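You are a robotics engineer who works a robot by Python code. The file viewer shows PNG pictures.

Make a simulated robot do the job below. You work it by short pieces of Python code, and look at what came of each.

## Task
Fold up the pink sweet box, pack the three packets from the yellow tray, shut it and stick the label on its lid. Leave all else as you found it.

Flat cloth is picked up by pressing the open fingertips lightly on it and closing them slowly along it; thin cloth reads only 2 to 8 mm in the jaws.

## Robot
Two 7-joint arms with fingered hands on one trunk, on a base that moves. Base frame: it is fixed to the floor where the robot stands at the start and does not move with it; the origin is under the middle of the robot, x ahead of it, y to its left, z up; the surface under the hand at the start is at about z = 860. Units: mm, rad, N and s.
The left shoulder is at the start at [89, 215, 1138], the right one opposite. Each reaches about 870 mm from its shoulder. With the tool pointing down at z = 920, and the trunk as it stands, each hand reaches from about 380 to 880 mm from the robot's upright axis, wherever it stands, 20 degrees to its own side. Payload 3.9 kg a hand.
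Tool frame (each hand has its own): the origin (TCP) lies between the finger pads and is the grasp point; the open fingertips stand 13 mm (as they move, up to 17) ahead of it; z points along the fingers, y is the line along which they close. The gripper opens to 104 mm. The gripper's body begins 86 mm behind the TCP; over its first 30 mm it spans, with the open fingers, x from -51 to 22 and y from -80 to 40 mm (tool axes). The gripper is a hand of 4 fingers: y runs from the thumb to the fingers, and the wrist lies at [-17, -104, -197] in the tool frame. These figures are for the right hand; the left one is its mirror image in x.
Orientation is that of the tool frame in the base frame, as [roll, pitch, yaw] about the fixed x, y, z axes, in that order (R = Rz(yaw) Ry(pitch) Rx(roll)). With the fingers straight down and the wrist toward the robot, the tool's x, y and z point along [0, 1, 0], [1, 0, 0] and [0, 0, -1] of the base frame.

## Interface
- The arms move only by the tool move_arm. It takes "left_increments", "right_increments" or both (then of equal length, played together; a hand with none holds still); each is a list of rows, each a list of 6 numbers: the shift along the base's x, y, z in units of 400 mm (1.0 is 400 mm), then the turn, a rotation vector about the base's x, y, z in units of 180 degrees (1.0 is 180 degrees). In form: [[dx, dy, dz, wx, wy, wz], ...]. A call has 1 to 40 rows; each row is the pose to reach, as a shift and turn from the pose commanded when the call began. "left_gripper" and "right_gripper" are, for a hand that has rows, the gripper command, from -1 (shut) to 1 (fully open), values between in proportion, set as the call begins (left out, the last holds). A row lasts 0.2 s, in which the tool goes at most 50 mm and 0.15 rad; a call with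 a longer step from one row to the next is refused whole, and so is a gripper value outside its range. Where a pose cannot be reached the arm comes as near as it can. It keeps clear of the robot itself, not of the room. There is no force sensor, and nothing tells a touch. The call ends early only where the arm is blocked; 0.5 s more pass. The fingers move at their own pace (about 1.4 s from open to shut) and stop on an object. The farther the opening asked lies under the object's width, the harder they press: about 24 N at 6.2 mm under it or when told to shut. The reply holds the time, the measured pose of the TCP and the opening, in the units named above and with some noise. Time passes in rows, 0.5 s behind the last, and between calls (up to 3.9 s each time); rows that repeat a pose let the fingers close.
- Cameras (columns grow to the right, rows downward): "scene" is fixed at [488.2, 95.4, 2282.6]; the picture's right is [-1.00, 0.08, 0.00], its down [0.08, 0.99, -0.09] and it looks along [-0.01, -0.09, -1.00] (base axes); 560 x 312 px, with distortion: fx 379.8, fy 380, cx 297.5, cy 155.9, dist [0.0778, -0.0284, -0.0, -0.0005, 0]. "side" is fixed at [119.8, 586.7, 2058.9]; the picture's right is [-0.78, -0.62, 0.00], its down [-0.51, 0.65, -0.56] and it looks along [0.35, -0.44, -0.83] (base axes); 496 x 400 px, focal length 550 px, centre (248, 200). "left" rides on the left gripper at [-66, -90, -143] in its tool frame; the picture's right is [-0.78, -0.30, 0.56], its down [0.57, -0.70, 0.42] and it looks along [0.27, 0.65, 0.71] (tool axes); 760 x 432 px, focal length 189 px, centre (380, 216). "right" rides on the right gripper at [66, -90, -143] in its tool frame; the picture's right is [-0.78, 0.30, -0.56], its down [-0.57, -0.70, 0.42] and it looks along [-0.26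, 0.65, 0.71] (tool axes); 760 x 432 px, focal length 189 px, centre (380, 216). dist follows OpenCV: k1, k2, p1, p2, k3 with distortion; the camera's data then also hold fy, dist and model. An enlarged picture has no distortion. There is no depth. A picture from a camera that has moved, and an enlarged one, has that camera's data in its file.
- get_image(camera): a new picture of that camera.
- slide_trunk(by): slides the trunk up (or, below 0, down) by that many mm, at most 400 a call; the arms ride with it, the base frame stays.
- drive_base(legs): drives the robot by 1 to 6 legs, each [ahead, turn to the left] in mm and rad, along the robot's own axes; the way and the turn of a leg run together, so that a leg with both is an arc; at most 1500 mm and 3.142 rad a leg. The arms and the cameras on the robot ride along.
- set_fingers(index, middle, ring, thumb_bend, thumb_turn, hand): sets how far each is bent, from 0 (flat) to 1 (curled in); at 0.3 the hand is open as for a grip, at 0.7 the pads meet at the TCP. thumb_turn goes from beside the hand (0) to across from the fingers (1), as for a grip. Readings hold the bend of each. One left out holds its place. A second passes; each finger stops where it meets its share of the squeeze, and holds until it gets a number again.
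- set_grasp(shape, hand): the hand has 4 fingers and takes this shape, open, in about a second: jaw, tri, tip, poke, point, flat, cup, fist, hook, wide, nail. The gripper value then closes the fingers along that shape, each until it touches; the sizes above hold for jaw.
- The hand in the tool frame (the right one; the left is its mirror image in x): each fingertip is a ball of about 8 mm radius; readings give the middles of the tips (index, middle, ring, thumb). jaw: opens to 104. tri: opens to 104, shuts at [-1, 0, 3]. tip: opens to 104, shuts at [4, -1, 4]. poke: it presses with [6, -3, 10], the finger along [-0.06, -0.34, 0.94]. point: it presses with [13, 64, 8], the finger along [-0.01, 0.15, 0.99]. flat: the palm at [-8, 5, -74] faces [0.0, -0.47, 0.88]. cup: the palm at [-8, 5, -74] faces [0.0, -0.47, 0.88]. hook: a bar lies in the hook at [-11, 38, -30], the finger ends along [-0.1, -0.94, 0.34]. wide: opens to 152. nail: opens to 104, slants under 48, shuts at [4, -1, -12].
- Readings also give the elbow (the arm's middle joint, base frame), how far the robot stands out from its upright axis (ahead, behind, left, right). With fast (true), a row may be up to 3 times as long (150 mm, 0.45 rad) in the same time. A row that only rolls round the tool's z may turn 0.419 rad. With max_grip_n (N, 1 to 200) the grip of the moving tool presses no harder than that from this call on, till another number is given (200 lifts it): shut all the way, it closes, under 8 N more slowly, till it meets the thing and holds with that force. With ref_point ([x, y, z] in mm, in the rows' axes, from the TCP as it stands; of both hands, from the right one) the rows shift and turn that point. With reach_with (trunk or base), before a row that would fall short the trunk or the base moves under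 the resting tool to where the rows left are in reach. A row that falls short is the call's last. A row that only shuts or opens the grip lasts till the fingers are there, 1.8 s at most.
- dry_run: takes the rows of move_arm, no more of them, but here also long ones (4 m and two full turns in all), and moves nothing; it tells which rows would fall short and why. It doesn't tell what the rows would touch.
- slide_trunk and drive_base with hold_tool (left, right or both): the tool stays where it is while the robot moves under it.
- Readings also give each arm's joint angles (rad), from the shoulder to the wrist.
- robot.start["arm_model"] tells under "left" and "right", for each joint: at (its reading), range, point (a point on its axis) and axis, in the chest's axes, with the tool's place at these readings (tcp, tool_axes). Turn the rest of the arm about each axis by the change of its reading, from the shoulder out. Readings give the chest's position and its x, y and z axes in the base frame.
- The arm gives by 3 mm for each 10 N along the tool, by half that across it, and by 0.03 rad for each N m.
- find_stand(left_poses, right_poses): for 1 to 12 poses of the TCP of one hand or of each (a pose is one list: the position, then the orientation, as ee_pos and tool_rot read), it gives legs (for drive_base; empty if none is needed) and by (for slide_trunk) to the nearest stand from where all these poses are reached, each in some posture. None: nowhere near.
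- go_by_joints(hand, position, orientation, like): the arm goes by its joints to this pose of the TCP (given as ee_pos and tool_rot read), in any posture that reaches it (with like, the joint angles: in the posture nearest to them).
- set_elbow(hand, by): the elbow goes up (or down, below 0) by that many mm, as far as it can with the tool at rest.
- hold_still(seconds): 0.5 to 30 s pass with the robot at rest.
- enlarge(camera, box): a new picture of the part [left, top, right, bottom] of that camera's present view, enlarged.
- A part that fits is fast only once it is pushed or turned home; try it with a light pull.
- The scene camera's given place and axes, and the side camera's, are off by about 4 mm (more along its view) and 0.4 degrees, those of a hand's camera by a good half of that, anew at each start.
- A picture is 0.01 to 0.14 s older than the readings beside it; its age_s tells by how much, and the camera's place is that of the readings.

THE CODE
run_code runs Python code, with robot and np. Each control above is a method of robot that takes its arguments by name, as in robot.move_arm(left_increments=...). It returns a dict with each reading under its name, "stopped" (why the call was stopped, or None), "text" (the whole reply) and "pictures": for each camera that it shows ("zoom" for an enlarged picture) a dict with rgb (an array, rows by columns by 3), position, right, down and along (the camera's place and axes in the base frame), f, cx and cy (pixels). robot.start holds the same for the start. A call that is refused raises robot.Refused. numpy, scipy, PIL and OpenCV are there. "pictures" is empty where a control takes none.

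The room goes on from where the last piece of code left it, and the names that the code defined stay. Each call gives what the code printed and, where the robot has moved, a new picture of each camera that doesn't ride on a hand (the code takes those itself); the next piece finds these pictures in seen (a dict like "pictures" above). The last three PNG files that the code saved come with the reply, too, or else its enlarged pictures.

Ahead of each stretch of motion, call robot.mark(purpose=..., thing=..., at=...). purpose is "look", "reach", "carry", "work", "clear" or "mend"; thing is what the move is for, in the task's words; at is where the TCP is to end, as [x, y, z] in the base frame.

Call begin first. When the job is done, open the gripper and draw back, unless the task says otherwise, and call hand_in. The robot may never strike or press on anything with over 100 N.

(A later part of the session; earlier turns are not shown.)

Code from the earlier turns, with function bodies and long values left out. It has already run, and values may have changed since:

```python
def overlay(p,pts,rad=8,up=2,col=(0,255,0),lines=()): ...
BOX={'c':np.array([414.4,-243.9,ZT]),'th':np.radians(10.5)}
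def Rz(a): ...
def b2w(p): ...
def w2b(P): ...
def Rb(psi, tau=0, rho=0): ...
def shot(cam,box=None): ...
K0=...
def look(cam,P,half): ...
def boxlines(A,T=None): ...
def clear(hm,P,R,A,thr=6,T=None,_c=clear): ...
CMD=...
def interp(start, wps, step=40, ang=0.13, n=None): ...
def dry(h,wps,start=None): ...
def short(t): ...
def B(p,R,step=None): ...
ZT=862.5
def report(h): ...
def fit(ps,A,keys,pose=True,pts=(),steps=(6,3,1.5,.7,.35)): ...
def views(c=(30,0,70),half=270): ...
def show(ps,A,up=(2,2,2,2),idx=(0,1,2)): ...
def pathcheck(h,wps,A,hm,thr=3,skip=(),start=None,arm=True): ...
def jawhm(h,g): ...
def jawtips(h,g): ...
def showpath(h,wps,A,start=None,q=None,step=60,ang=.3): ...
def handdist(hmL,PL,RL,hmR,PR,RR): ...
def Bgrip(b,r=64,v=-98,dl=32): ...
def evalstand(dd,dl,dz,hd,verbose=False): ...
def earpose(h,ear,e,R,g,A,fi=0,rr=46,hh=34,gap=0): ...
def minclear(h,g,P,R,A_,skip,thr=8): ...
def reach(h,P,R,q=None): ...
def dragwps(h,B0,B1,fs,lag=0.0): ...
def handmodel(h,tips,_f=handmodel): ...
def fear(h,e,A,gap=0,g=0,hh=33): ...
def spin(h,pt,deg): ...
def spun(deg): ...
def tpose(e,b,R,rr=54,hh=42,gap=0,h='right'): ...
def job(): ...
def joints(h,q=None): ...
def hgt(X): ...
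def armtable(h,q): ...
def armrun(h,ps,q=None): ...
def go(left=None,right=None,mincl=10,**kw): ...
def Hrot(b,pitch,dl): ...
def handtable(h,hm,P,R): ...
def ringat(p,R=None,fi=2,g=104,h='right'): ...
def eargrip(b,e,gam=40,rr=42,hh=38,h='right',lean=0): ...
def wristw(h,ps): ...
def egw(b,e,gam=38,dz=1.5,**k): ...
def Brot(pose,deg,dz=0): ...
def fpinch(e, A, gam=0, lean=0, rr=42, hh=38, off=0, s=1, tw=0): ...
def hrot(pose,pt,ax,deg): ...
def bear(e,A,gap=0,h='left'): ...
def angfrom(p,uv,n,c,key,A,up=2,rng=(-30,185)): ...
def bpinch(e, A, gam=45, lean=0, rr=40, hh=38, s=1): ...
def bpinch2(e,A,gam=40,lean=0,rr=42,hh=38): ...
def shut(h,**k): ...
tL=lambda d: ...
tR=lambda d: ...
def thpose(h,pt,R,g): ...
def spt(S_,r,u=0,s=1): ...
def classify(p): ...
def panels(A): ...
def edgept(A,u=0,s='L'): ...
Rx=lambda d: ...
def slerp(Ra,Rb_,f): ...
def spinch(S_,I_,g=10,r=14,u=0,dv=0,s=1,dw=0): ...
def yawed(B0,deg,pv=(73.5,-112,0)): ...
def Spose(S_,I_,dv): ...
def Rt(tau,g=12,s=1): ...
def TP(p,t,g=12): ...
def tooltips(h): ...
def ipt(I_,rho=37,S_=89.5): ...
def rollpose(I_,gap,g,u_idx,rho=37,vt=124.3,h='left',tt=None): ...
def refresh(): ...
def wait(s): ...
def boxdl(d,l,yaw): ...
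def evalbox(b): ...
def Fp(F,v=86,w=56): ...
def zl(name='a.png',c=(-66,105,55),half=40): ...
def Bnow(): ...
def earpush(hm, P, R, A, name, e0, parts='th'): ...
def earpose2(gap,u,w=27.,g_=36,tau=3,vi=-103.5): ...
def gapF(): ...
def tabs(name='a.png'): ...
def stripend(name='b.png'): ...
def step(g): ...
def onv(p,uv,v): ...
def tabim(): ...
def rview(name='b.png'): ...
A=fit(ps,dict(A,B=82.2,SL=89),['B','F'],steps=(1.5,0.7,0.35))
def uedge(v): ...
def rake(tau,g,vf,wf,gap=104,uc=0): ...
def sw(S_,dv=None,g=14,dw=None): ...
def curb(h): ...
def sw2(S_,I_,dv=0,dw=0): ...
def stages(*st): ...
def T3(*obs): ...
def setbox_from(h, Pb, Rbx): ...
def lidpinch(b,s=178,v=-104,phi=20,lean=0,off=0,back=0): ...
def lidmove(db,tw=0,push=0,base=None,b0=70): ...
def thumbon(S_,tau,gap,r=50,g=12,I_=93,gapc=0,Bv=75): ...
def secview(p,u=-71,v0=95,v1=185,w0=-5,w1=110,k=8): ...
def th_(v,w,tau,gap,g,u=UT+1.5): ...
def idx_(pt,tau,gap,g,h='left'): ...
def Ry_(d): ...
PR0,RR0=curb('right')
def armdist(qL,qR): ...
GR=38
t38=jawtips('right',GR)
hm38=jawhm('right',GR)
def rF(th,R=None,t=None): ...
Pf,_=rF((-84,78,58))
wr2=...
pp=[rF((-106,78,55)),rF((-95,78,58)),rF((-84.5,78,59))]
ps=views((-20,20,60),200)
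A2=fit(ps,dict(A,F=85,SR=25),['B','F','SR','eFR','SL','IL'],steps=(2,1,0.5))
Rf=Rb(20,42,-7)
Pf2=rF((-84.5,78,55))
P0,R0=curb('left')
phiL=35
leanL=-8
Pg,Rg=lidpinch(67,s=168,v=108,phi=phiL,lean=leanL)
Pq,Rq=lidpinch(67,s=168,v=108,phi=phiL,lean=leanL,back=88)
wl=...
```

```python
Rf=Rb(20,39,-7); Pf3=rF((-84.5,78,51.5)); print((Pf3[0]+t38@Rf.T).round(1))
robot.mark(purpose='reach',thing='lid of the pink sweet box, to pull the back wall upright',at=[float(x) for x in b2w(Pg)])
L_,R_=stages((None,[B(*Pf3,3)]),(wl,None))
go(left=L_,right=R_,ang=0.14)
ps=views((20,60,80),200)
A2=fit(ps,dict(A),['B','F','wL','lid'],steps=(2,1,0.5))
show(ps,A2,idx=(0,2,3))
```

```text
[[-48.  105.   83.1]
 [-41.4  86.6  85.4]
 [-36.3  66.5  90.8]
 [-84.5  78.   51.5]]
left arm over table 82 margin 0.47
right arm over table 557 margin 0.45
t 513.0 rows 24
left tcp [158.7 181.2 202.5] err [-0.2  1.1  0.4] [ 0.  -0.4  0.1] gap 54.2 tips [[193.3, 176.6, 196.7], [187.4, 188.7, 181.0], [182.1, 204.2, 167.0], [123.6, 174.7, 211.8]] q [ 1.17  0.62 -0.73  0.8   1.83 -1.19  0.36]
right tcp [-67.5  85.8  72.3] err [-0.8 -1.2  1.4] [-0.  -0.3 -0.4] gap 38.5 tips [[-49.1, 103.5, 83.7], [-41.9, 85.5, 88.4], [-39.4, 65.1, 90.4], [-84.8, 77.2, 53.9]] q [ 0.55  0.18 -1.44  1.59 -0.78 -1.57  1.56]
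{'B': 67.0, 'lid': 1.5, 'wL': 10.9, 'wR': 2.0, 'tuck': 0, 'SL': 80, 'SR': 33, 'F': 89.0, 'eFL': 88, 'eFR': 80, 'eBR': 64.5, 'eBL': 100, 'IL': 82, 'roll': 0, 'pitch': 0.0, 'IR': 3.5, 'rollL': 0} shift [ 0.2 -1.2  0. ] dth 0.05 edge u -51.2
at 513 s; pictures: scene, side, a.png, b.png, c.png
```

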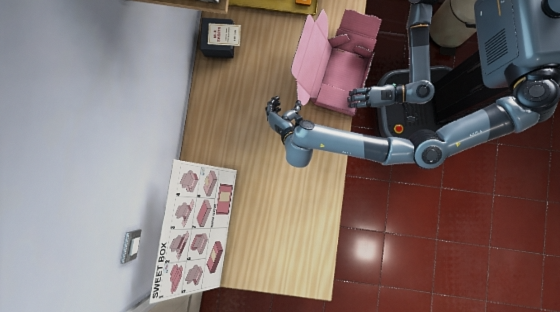

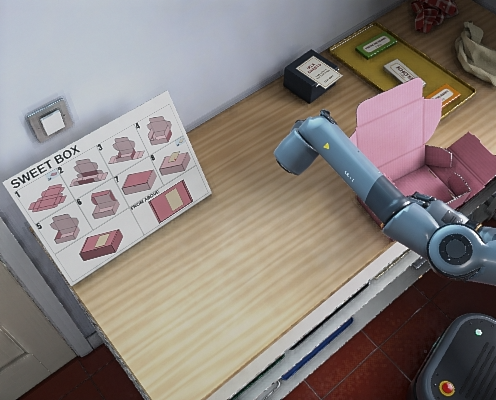

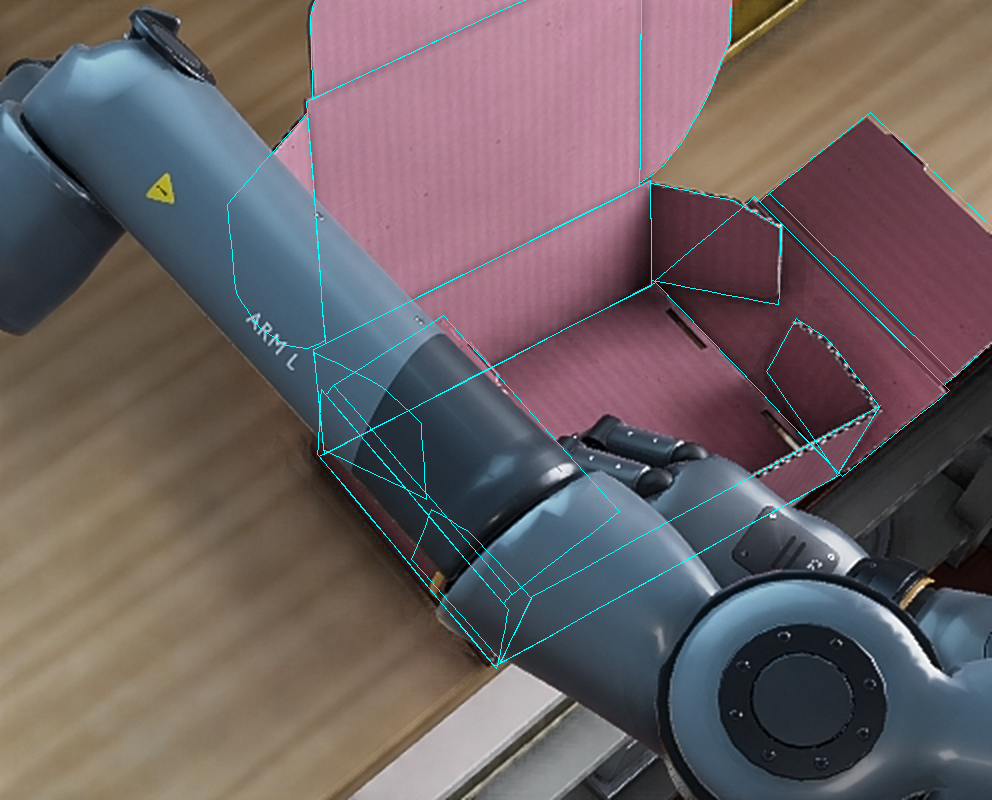

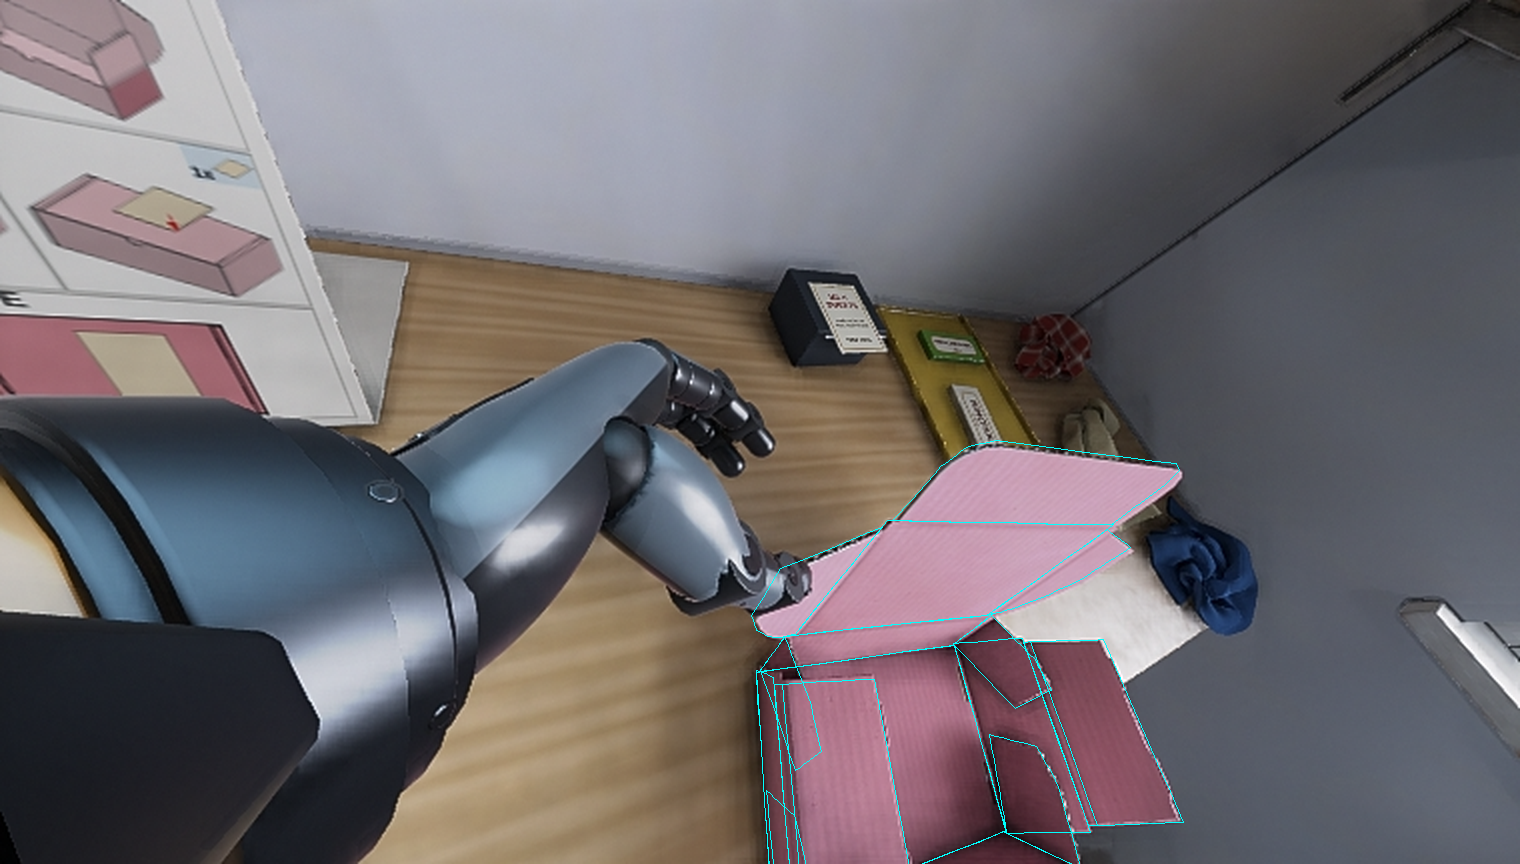

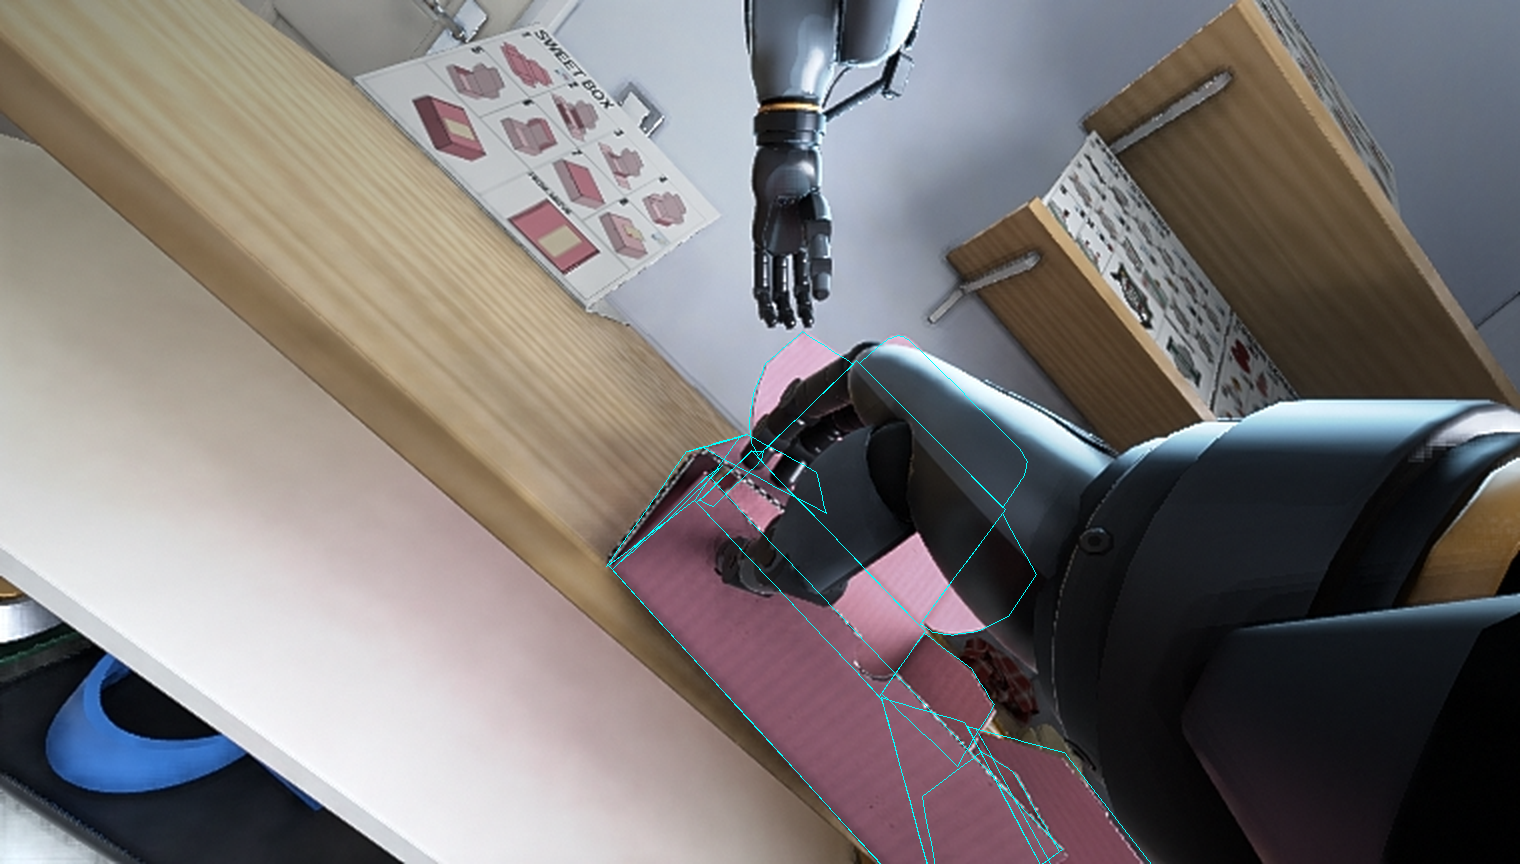

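```python
K0['signL2']=shot('left',[0,60,220,220]); K0['signR2']=shot('right',[165,5,375,160]); K0['labL2']=look('left',np.array([700,-505,ZT+70]),70)
A.update(F=89,wL=12,lid=1.5)
Pg,Rg=lidpinch(67.7,s=168,v=108,phi=phiL,lean=leanL)
go(left=[B(Pg,Rg,15)],lg=40); shut('left')
wl=[B(*lidpinch(b,s=168,v=108,phi=phiL,lean=leanL),12) for b in (72,78,84,90)]
Rs=[rF((-84.5,78,50),Rb(20,37,-4)),rF((-84.5,78,47),Rb(20,31,4)),rF((-84.5,78,44),Rb(20,25,11)),rF((-84.5,78,42),Rb(20,21,14))]
for p in Rs: print((p[0]+t38@p[1].T).round().tolist())
print(short(dry('right',[B(*p) for p in Rs])),clear(hm38,*Rs[-1],dict(A,SL=74,IL=125,B=89),8))
ps=views((20,60,80),200)
A2=fit(ps,dict(A),['B','F','wL','lid'],steps=(1,0.5))
show(ps,A2,idx=(1,2,3))
```

```text
left arm over table 232 margin 0.84
t 514.7 rows 6
left tcp [135.8 108.7 156.1] err [-1.4  0.7 -0.3] [ 0.2 -0.3  0.1] gap 38.9 tips [[164.0, 103.5, 153.0], [159.7, 115.1, 136.9], [152.4, 129.5, 123.6], [107.8, 102.5, 163.0]] q [ 0.99  0.71 -0.83  1.23  1.76 -0.96  0.58]
left tcp [136.2 108.8 156.7] err [-1.1  0.8  0.2] [ 0.2 -0.3  0.1] gap 0.2 tips [[142.6, 102.1, 157.9], [137.3, 113.3, 144.4], [129.5, 125.8, 131.7], [127.4, 105.0, 158.0]] q [ 1.    0.71 -0.83  1.23  1.77 -0.96  0.58]
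[[-46.0, 104.0, 81.0], [-40.0, 85.0, 82.0], [-34.0, 65.0, 86.0], [-84.0, 78.0, 50.0]]
[[-42.0, 101.0, 74.0], [-36.0, 82.0, 73.0], [-30.0, 62.0, 74.0], [-84.0, 78.0, 47.0]]
[[-39.0, 100.0, 67.0], [-32.0, 81.0, 63.0], [-26.0, 61.0, 62.0], [-84.0, 78.0, 44.0]]
[[-37.0, 100.0, 62.0], [-31.0, 82.0, 57.0], [-25.0, 61.0, 55.0], [-84.0, 78.0, 42.0]]
every row is in reach {'th3-F': 1.2, 'index3-eFL': 5.1, 'index2-IL': 7.6, 'index3-IL': -7.9, 'middle3-IL': -7.7, 'ring3-IL': -1.5}
{'B': 68.5, 'lid': 0.5, 'wL': 8.5, 'wR': 2.0, 'tuck': 0, 'SL': 80, 'SR': 33, 'F': 90.0, 'eFL': 88, 'eFR': 80, 'eBR': 64.5, 'eBL': 100, 'IL': 82, 'roll': 0, 'pitch': 0.0, 'IR': 3.5, 'rollL': 0} shift [0.  0.6 0. ] dth 0.0 edge u -51.3
at 517 s; pictures: scene, side, a.png, b.png, c.png
```

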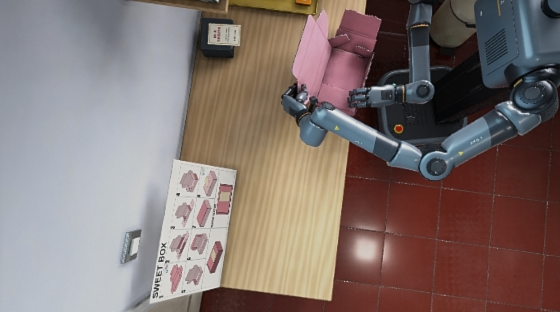

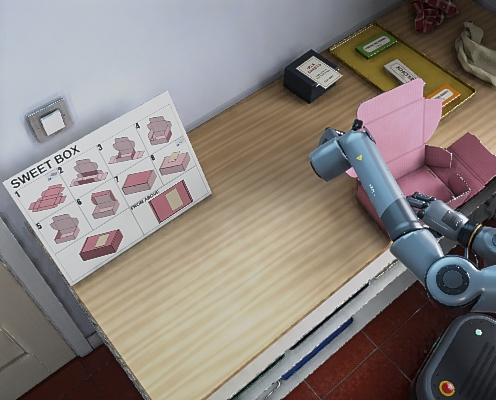

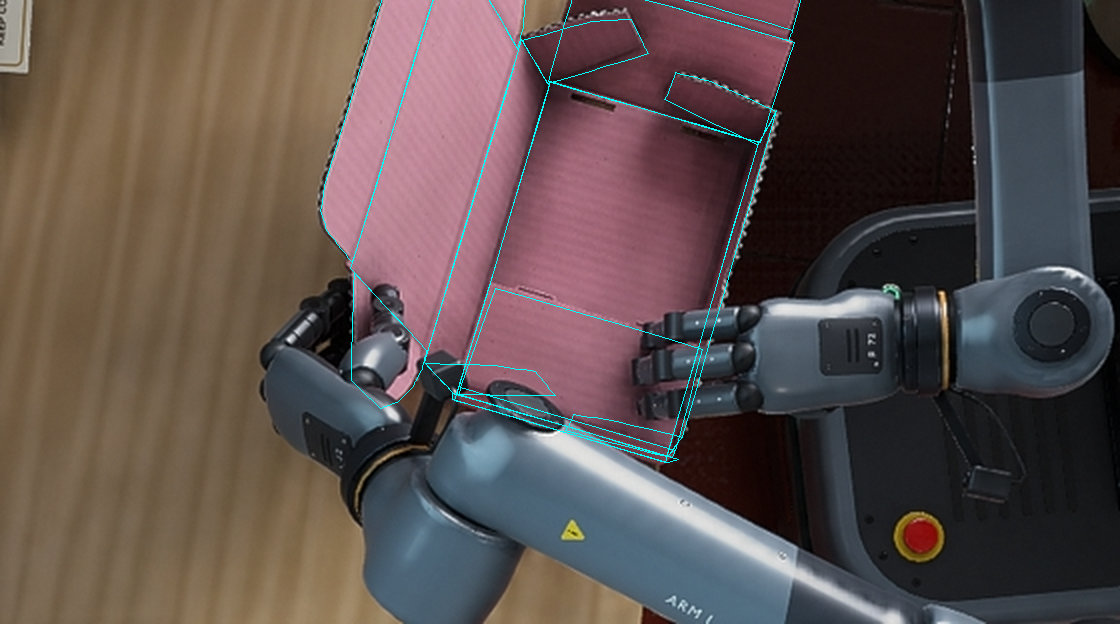

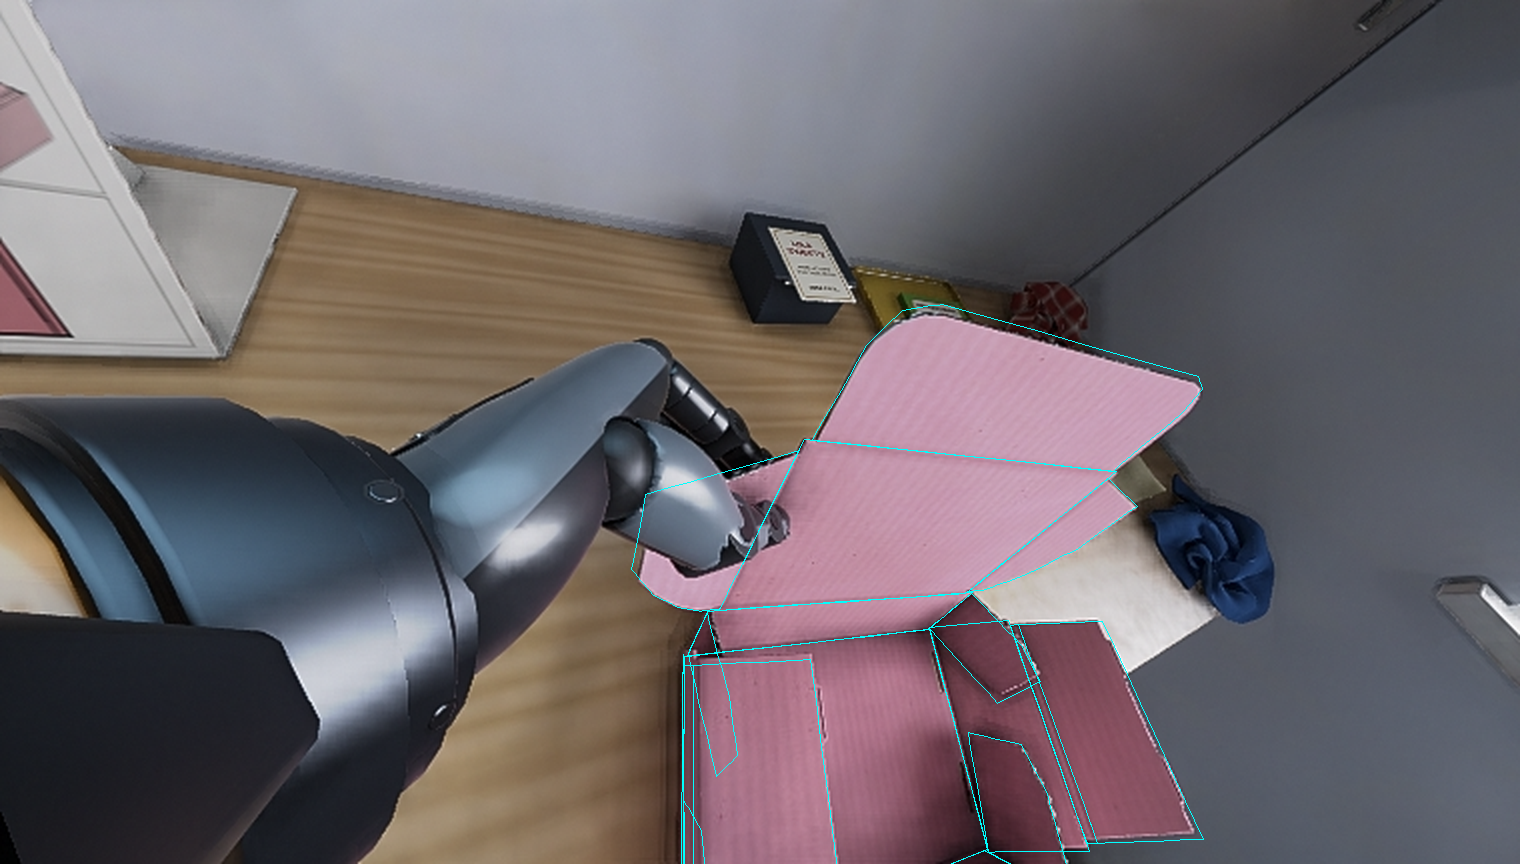

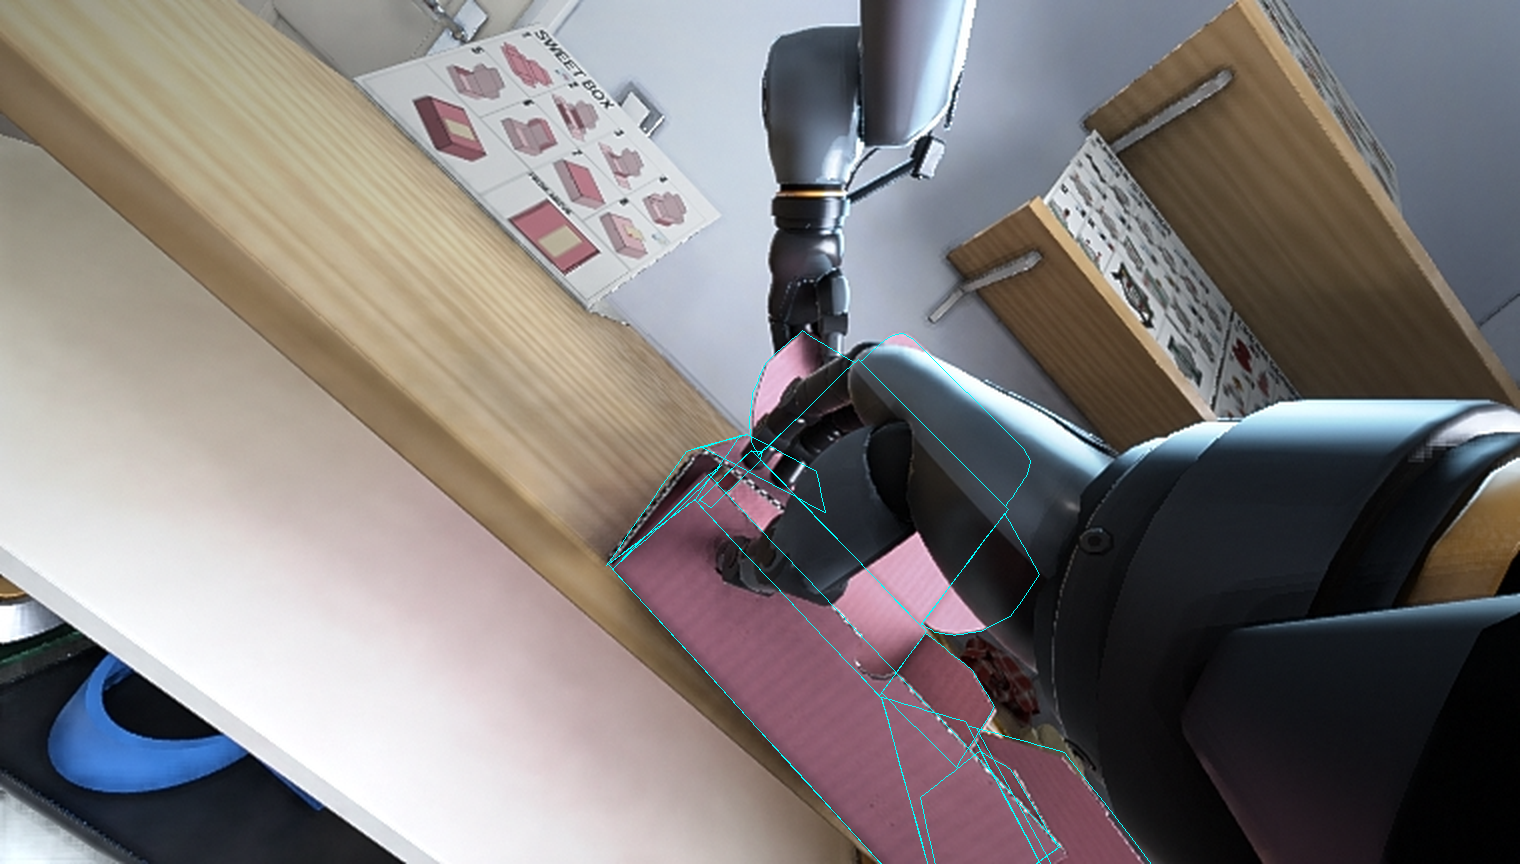

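```python
Rs=[rF((-85,78,50),Rb(20,37,-4)),rF((-85,78,47),Rb(20,31,4)),rF((-85,78,44),Rb(20,25,11)),rF((-85,78,43),Rb(20,23,13))]
robot.mark(purpose='work',thing='back wall of the pink sweet box upright, left inner wall down over the ears',at=[float(x) for x in wl[-1][0]])
L_,R_=stages((wl[:1],None),(wl[1:],[B(*p,5) for p in Rs]))
go(left=L_,right=R_,ang=0.14)
ps=views((20,40,80),200)
A2=fit(ps,dict(A,B=88,SL=76,IL=125,eBR=80,eBL=88,wL=8),['B','F','lid','SL','IL','eBR'],steps=(2,1,0.5))
show(ps,A2,idx=(1,2,3))
```

```text
left arm over table 202 margin 0.81
right arm over table 561 margin 0.49
t 518.8 rows 8
left tcp [ 71.9 107.  170. ] err [-1.6 -0.4  1. ] [-0.  -0.4  0.4] gap 0.2 tips [[76.4, 100.7, 173.8], [76.2, 111.6, 159.8], [73.3, 124.2, 145.7], [63.5, 104.3, 167.9]] q [ 0.64  0.96 -0.69  1.73  1.76 -0.59  0.41]
right tcp [-62.5  83.1  63.4] err [-1.5 -0.4  7.4] [ 1.2 -0.6 -0. ] gap 37.7 tips [[-38.6, 99.2, 73.5], [-34.5, 80.1, 67.1], [-33.7, 60.0, 63.9], [-85.6, 77.9, 51.0]] q [ 0.45  0.3  -1.28  1.78 -0.56 -1.35  1.7 ]
{'B': 88.0, 'lid': 6.0, 'wL': 8, 'wR': 2.0, 'tuck': 0, 'SL': 80.5, 'SR': 33, 'F': 86.5, 'eFL': 88, 'eFR': 80, 'eBR': 61.5, 'eBL': 88, 'IL': 47.5, 'roll': 0, 'pitch': 0.0, 'IR': 3.5, 'rollL': 0} shift [1.1 0.4 0. ] dth -0.55 edge u -52.4
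at 519 s; pictures: scene, side, a.png, b.png, c.png
```

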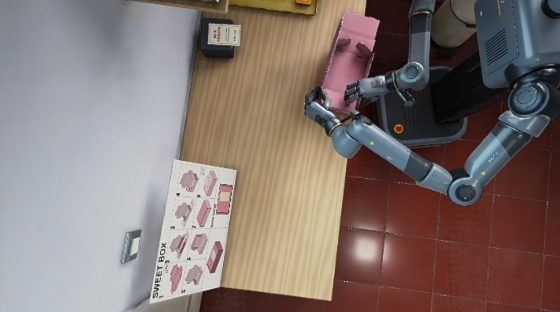

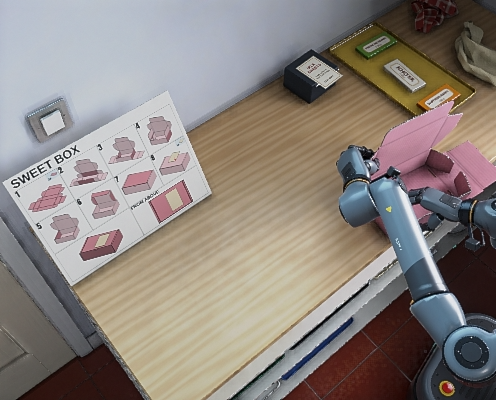

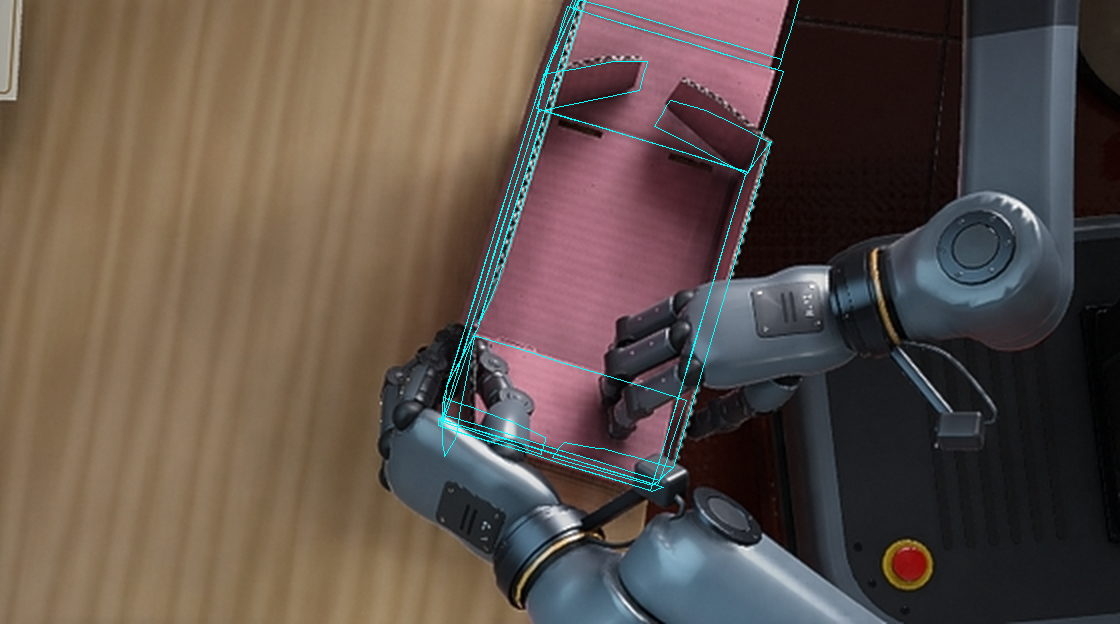

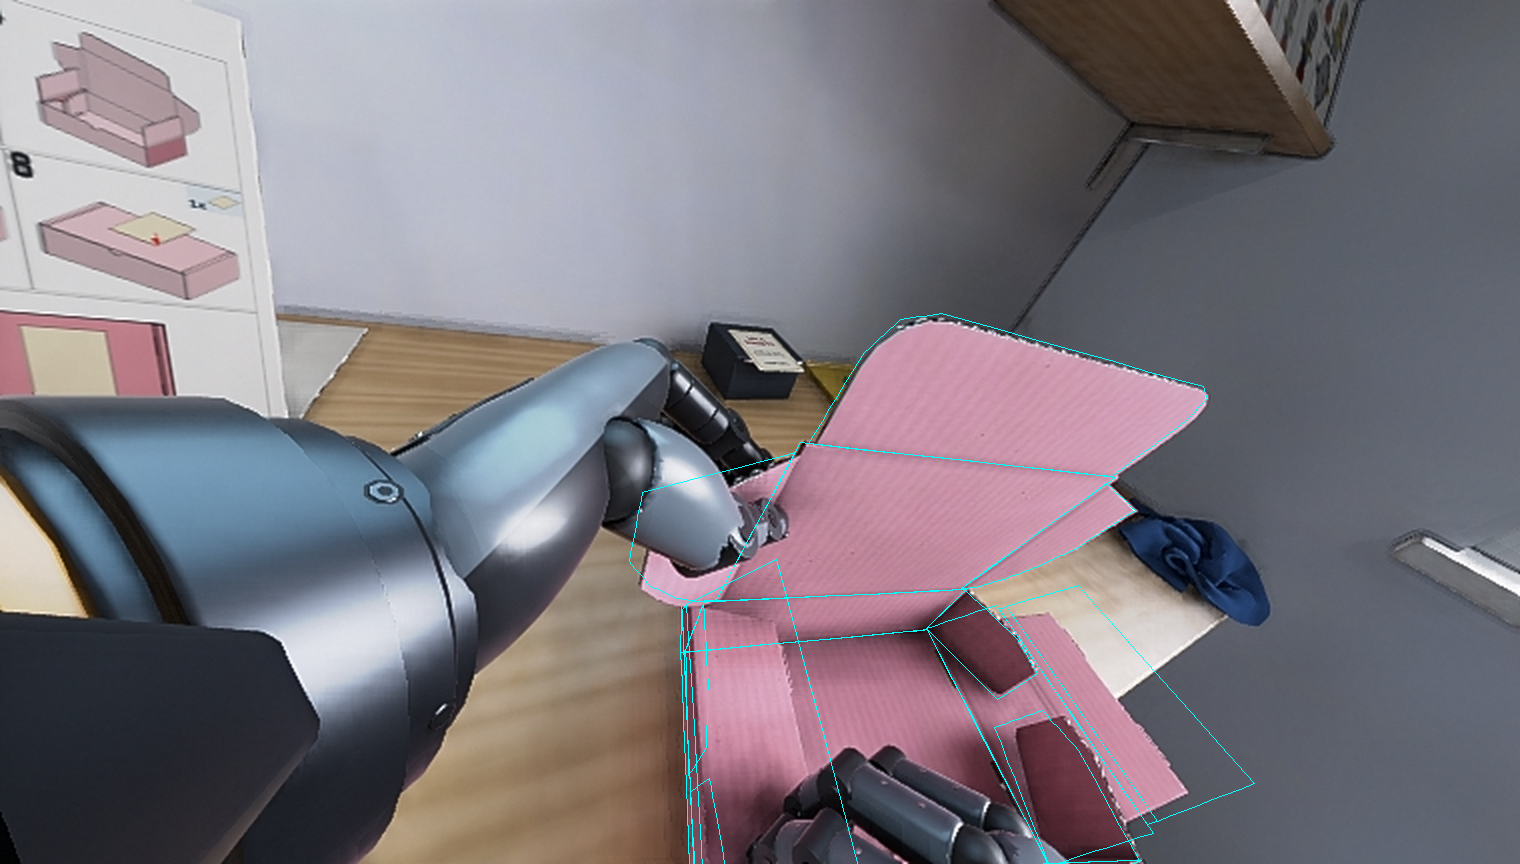

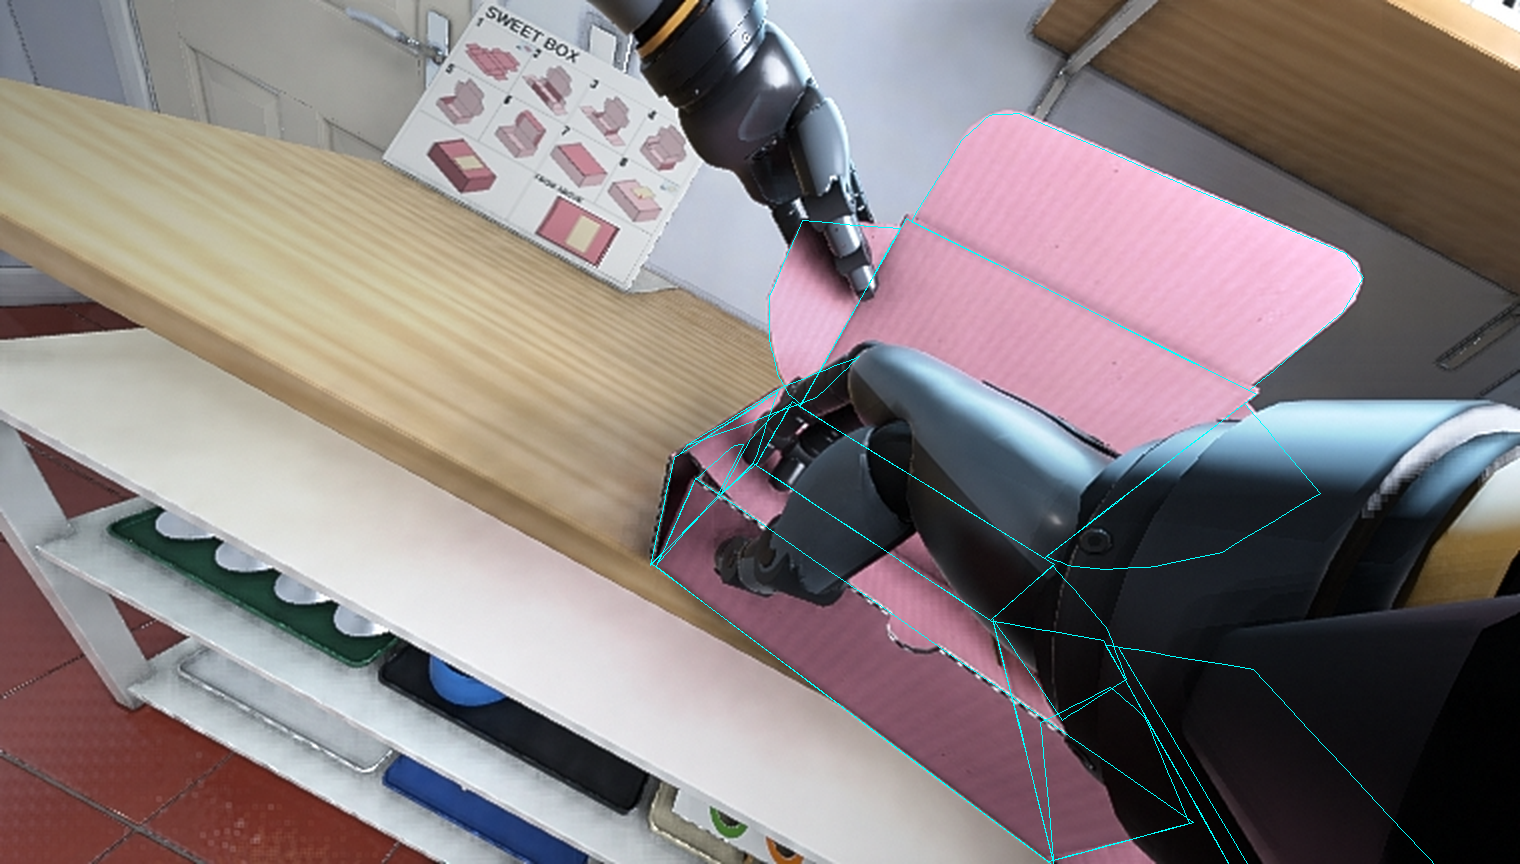

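```python
A.update(B=88,lid=3,F=87,SL=80,IL=120,SR=11,IR=4,eFR=62,eBR=60,eFL=88,eBL=88,wL=12)
pz=look('right',b2w((-71,115,60)),25)
A2=fit(ps+[pz],A,['SL','IL','SR','eFR','eBR'],pose=False,steps=(1,0.5))
overlay(pz,[],up=2,lines=boxlines(A2)).save('a.png')
secview(pz,-71,80,140,35,85,14).save('b.png')
overlay(ps[2],[],up=2,lines=boxlines(A2)).save('c.png')
def ipt2(I_,rho,S_): return ipt(I_,rho,S_)
print(ipt(120,37,80),ipt(120,37,89.5),ipt(150,37,89.5))
```

```text
{'B': 88, 'lid': 3, 'wL': 12, 'wR': 2.0, 'tuck': 0, 'SL': 79.0, 'SR': 9.0, 'F': 87, 'eFL': 88, 'eFR': 61.0, 'eBR': 57.5, 'eBL': 88, 'IL': 108.0, 'roll': 0, 'pitch': 0.0, 'IR': 4, 'rollL': 0} shift [0. 0. 0.] dth 0.0 edge u -52.4
[83.94 68.78] [73.18 62.73] [82.75 44.3 ]
at 519 s; pictures: a.png, b.png, c.png
```

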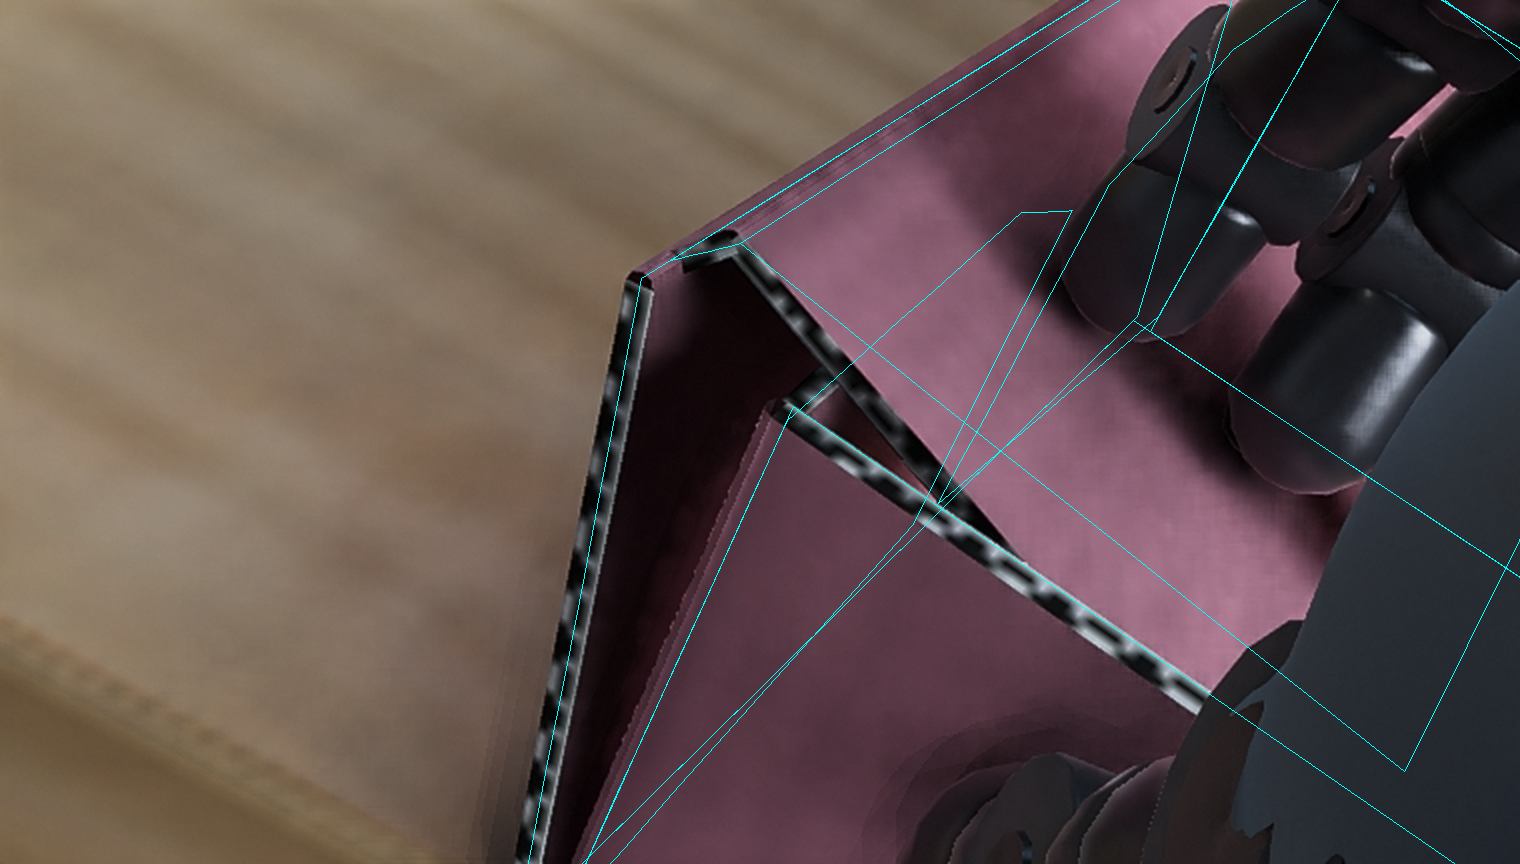

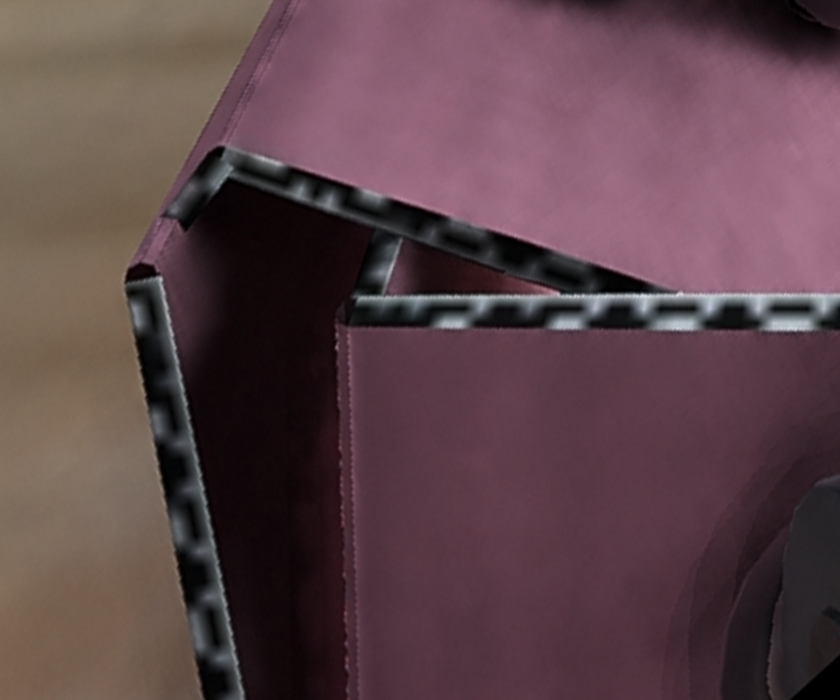

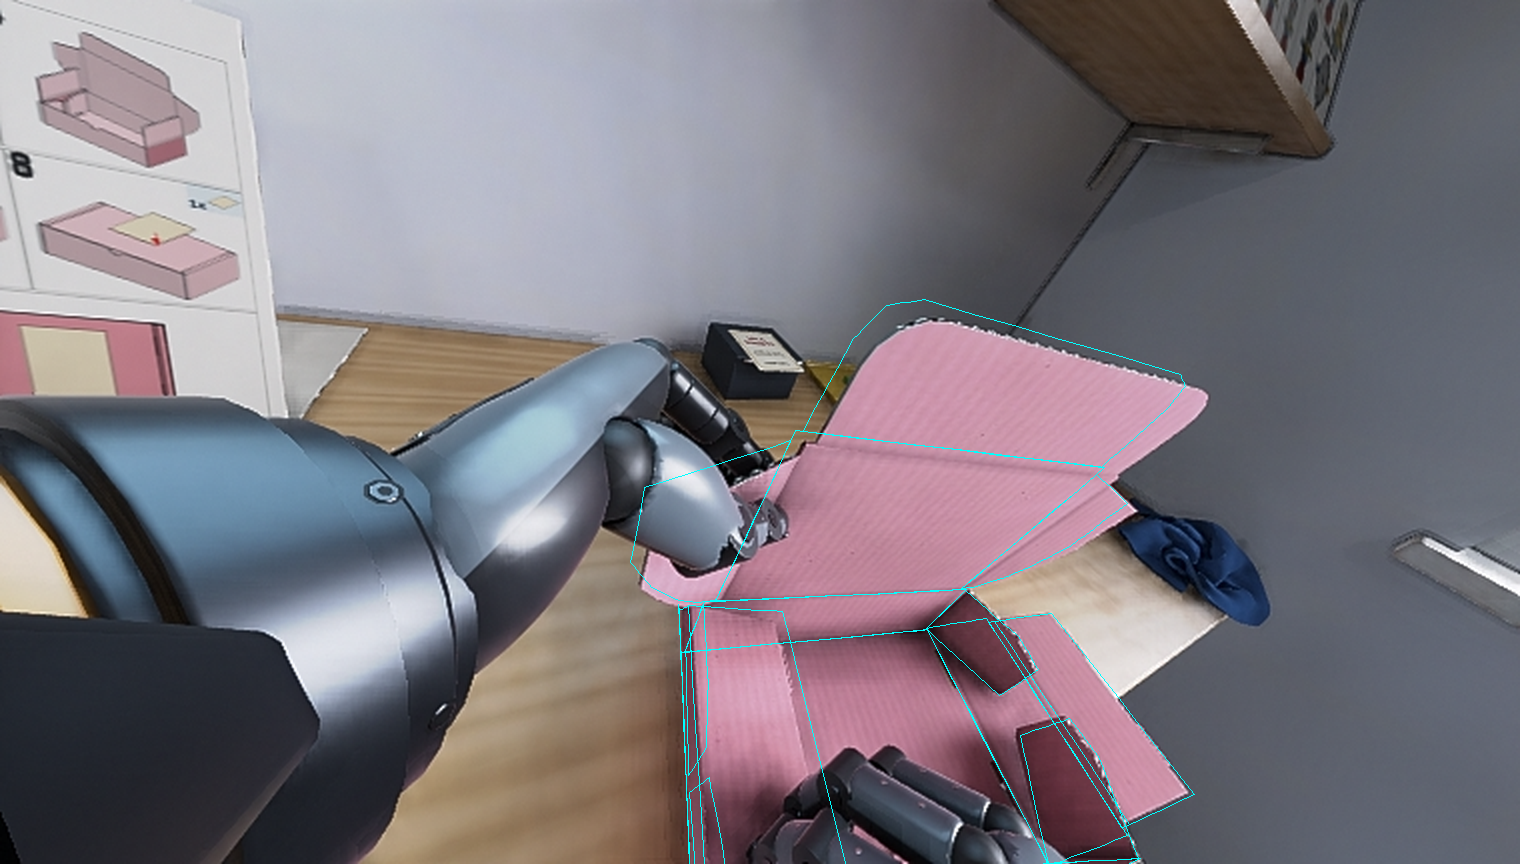

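```python
A.update(SL=79,IL=120,SR=9,eFR=61,eBR=58,lid=4)
P0,R0=curb('left'); GL=44
Pr,Rr_=idx_((8,83,69),19,GL,13); print((Pr+jawtips('left',GL)@Rr_.T).round(1),clear(jawhm('left',GL),Pr,Rr_,A,8),handdist(jawhm('left',GL),Pr,Rr_,hm38,*curb('right')))
Pb=P0-R0[:,2]*82
wl=[B(P0-R0[:,2]*3,R0,1.5),B(Pb,R0,20),B([30,195,200],slerp(R0,Rr_,.35),30),B([8,150,140],slerp(R0,Rr_,.8),30),B(Pr+[0,5,32],Rr_,25),B(Pr+[0,1,10],Rr_,12)]
pathcheck('left',wl[1:],dict(A,B=86,lid=2),jawhm('left',GL),thr=9)
print([handdist(jawhm('left',GL),w2b(P),Rz(-BOX['th'])@R,hm38,*curb('right'))[0] for P,R in interp(CMD['left'],wl,60,.4)])
robot.mark(purpose='reach',thing='left inner wall of the pink sweet box',at=[float(x) for x in b2w(Pr)])
go(left=wl,lg=GL); report('right')
ps=views((0,80,60),150)
A2=fit(ps,dict(A,B=86,lid=2),['B','F','lid'],steps=(1,0.5))
pz=look('right',b2w((-71,115,60)),25); secview(pz,-71,80,140,35,85,14).save('c.png')
show(ps,A2,idx=(2,3))
```

```text
[[  8.   83.   69. ]
 [ 27.5  84.7  73.2]
 [ 47.6  87.1  81. ]
 [ 16.6 141.6  53. ]] {'th3-SL': 7.0, 'index3-IL': 0.5, 'middle3-IL': 3.9} (13, 'index1', 'middle1')
left clear: {'ring2-wL': (-2.5, 0.65), 'ring3-wL': (-0.7, 0.62), 'ring1-wL': (8.3, 0.69), 'th3-SL': (6.1, 1.0), 'th3-stL': (6.4, 1.0)} | every row is in reach
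[83, 84, 92, 102, 114, 128, 124, 127, 108, 84, 54, 41, 33, 23, 19, 17]
left arm over table 145 margin 0.54
t 523.9 rows 23
left tcp [ 14.1 114.4  76. ] err [-1.9 -0.   0.6] [-0.1  0.2 -0.1] gap 44.1 tips [[5.3, 84.0, 80.2], [25.7, 85.8, 84.5], [45.6, 88.4, 92.8], [14.8, 143.4, 62.7]] q [ 0.67  0.68 -0.53  1.39  1.86 -1.4  -1.55]
right tcp [-61.6  82.3  63.7] err [ 1.2 -0.3  7.7] [ 1.4 -0.5 -0.4] gap 38.2 tips [[-39.8, 98.3, 73.7], [-33.0, 79.2, 67.9], [-26.3, 59.3, 65.8], [-85.7, 76.8, 49.9]] q [ 0.45  0.3  -1.28  1.77 -0.56 -1.35  1.71]
{'B': 85.0, 'lid': 1.0, 'wL': 12, 'wR': 2.0, 'tuck': 0, 'SL': 79, 'SR': 9, 'F': 85.0, 'eFL': 88, 'eFR': 61, 'eBR': 58, 'eBL': 88, 'IL': 120, 'roll': 0, 'pitch': 0.0, 'IR': 4, 'rollL': 0} shift [3.3 0.  0. ] dth 0.5 edge u -55.7
at 524 s; pictures: scene, side, c.png, a.png, b.png
```

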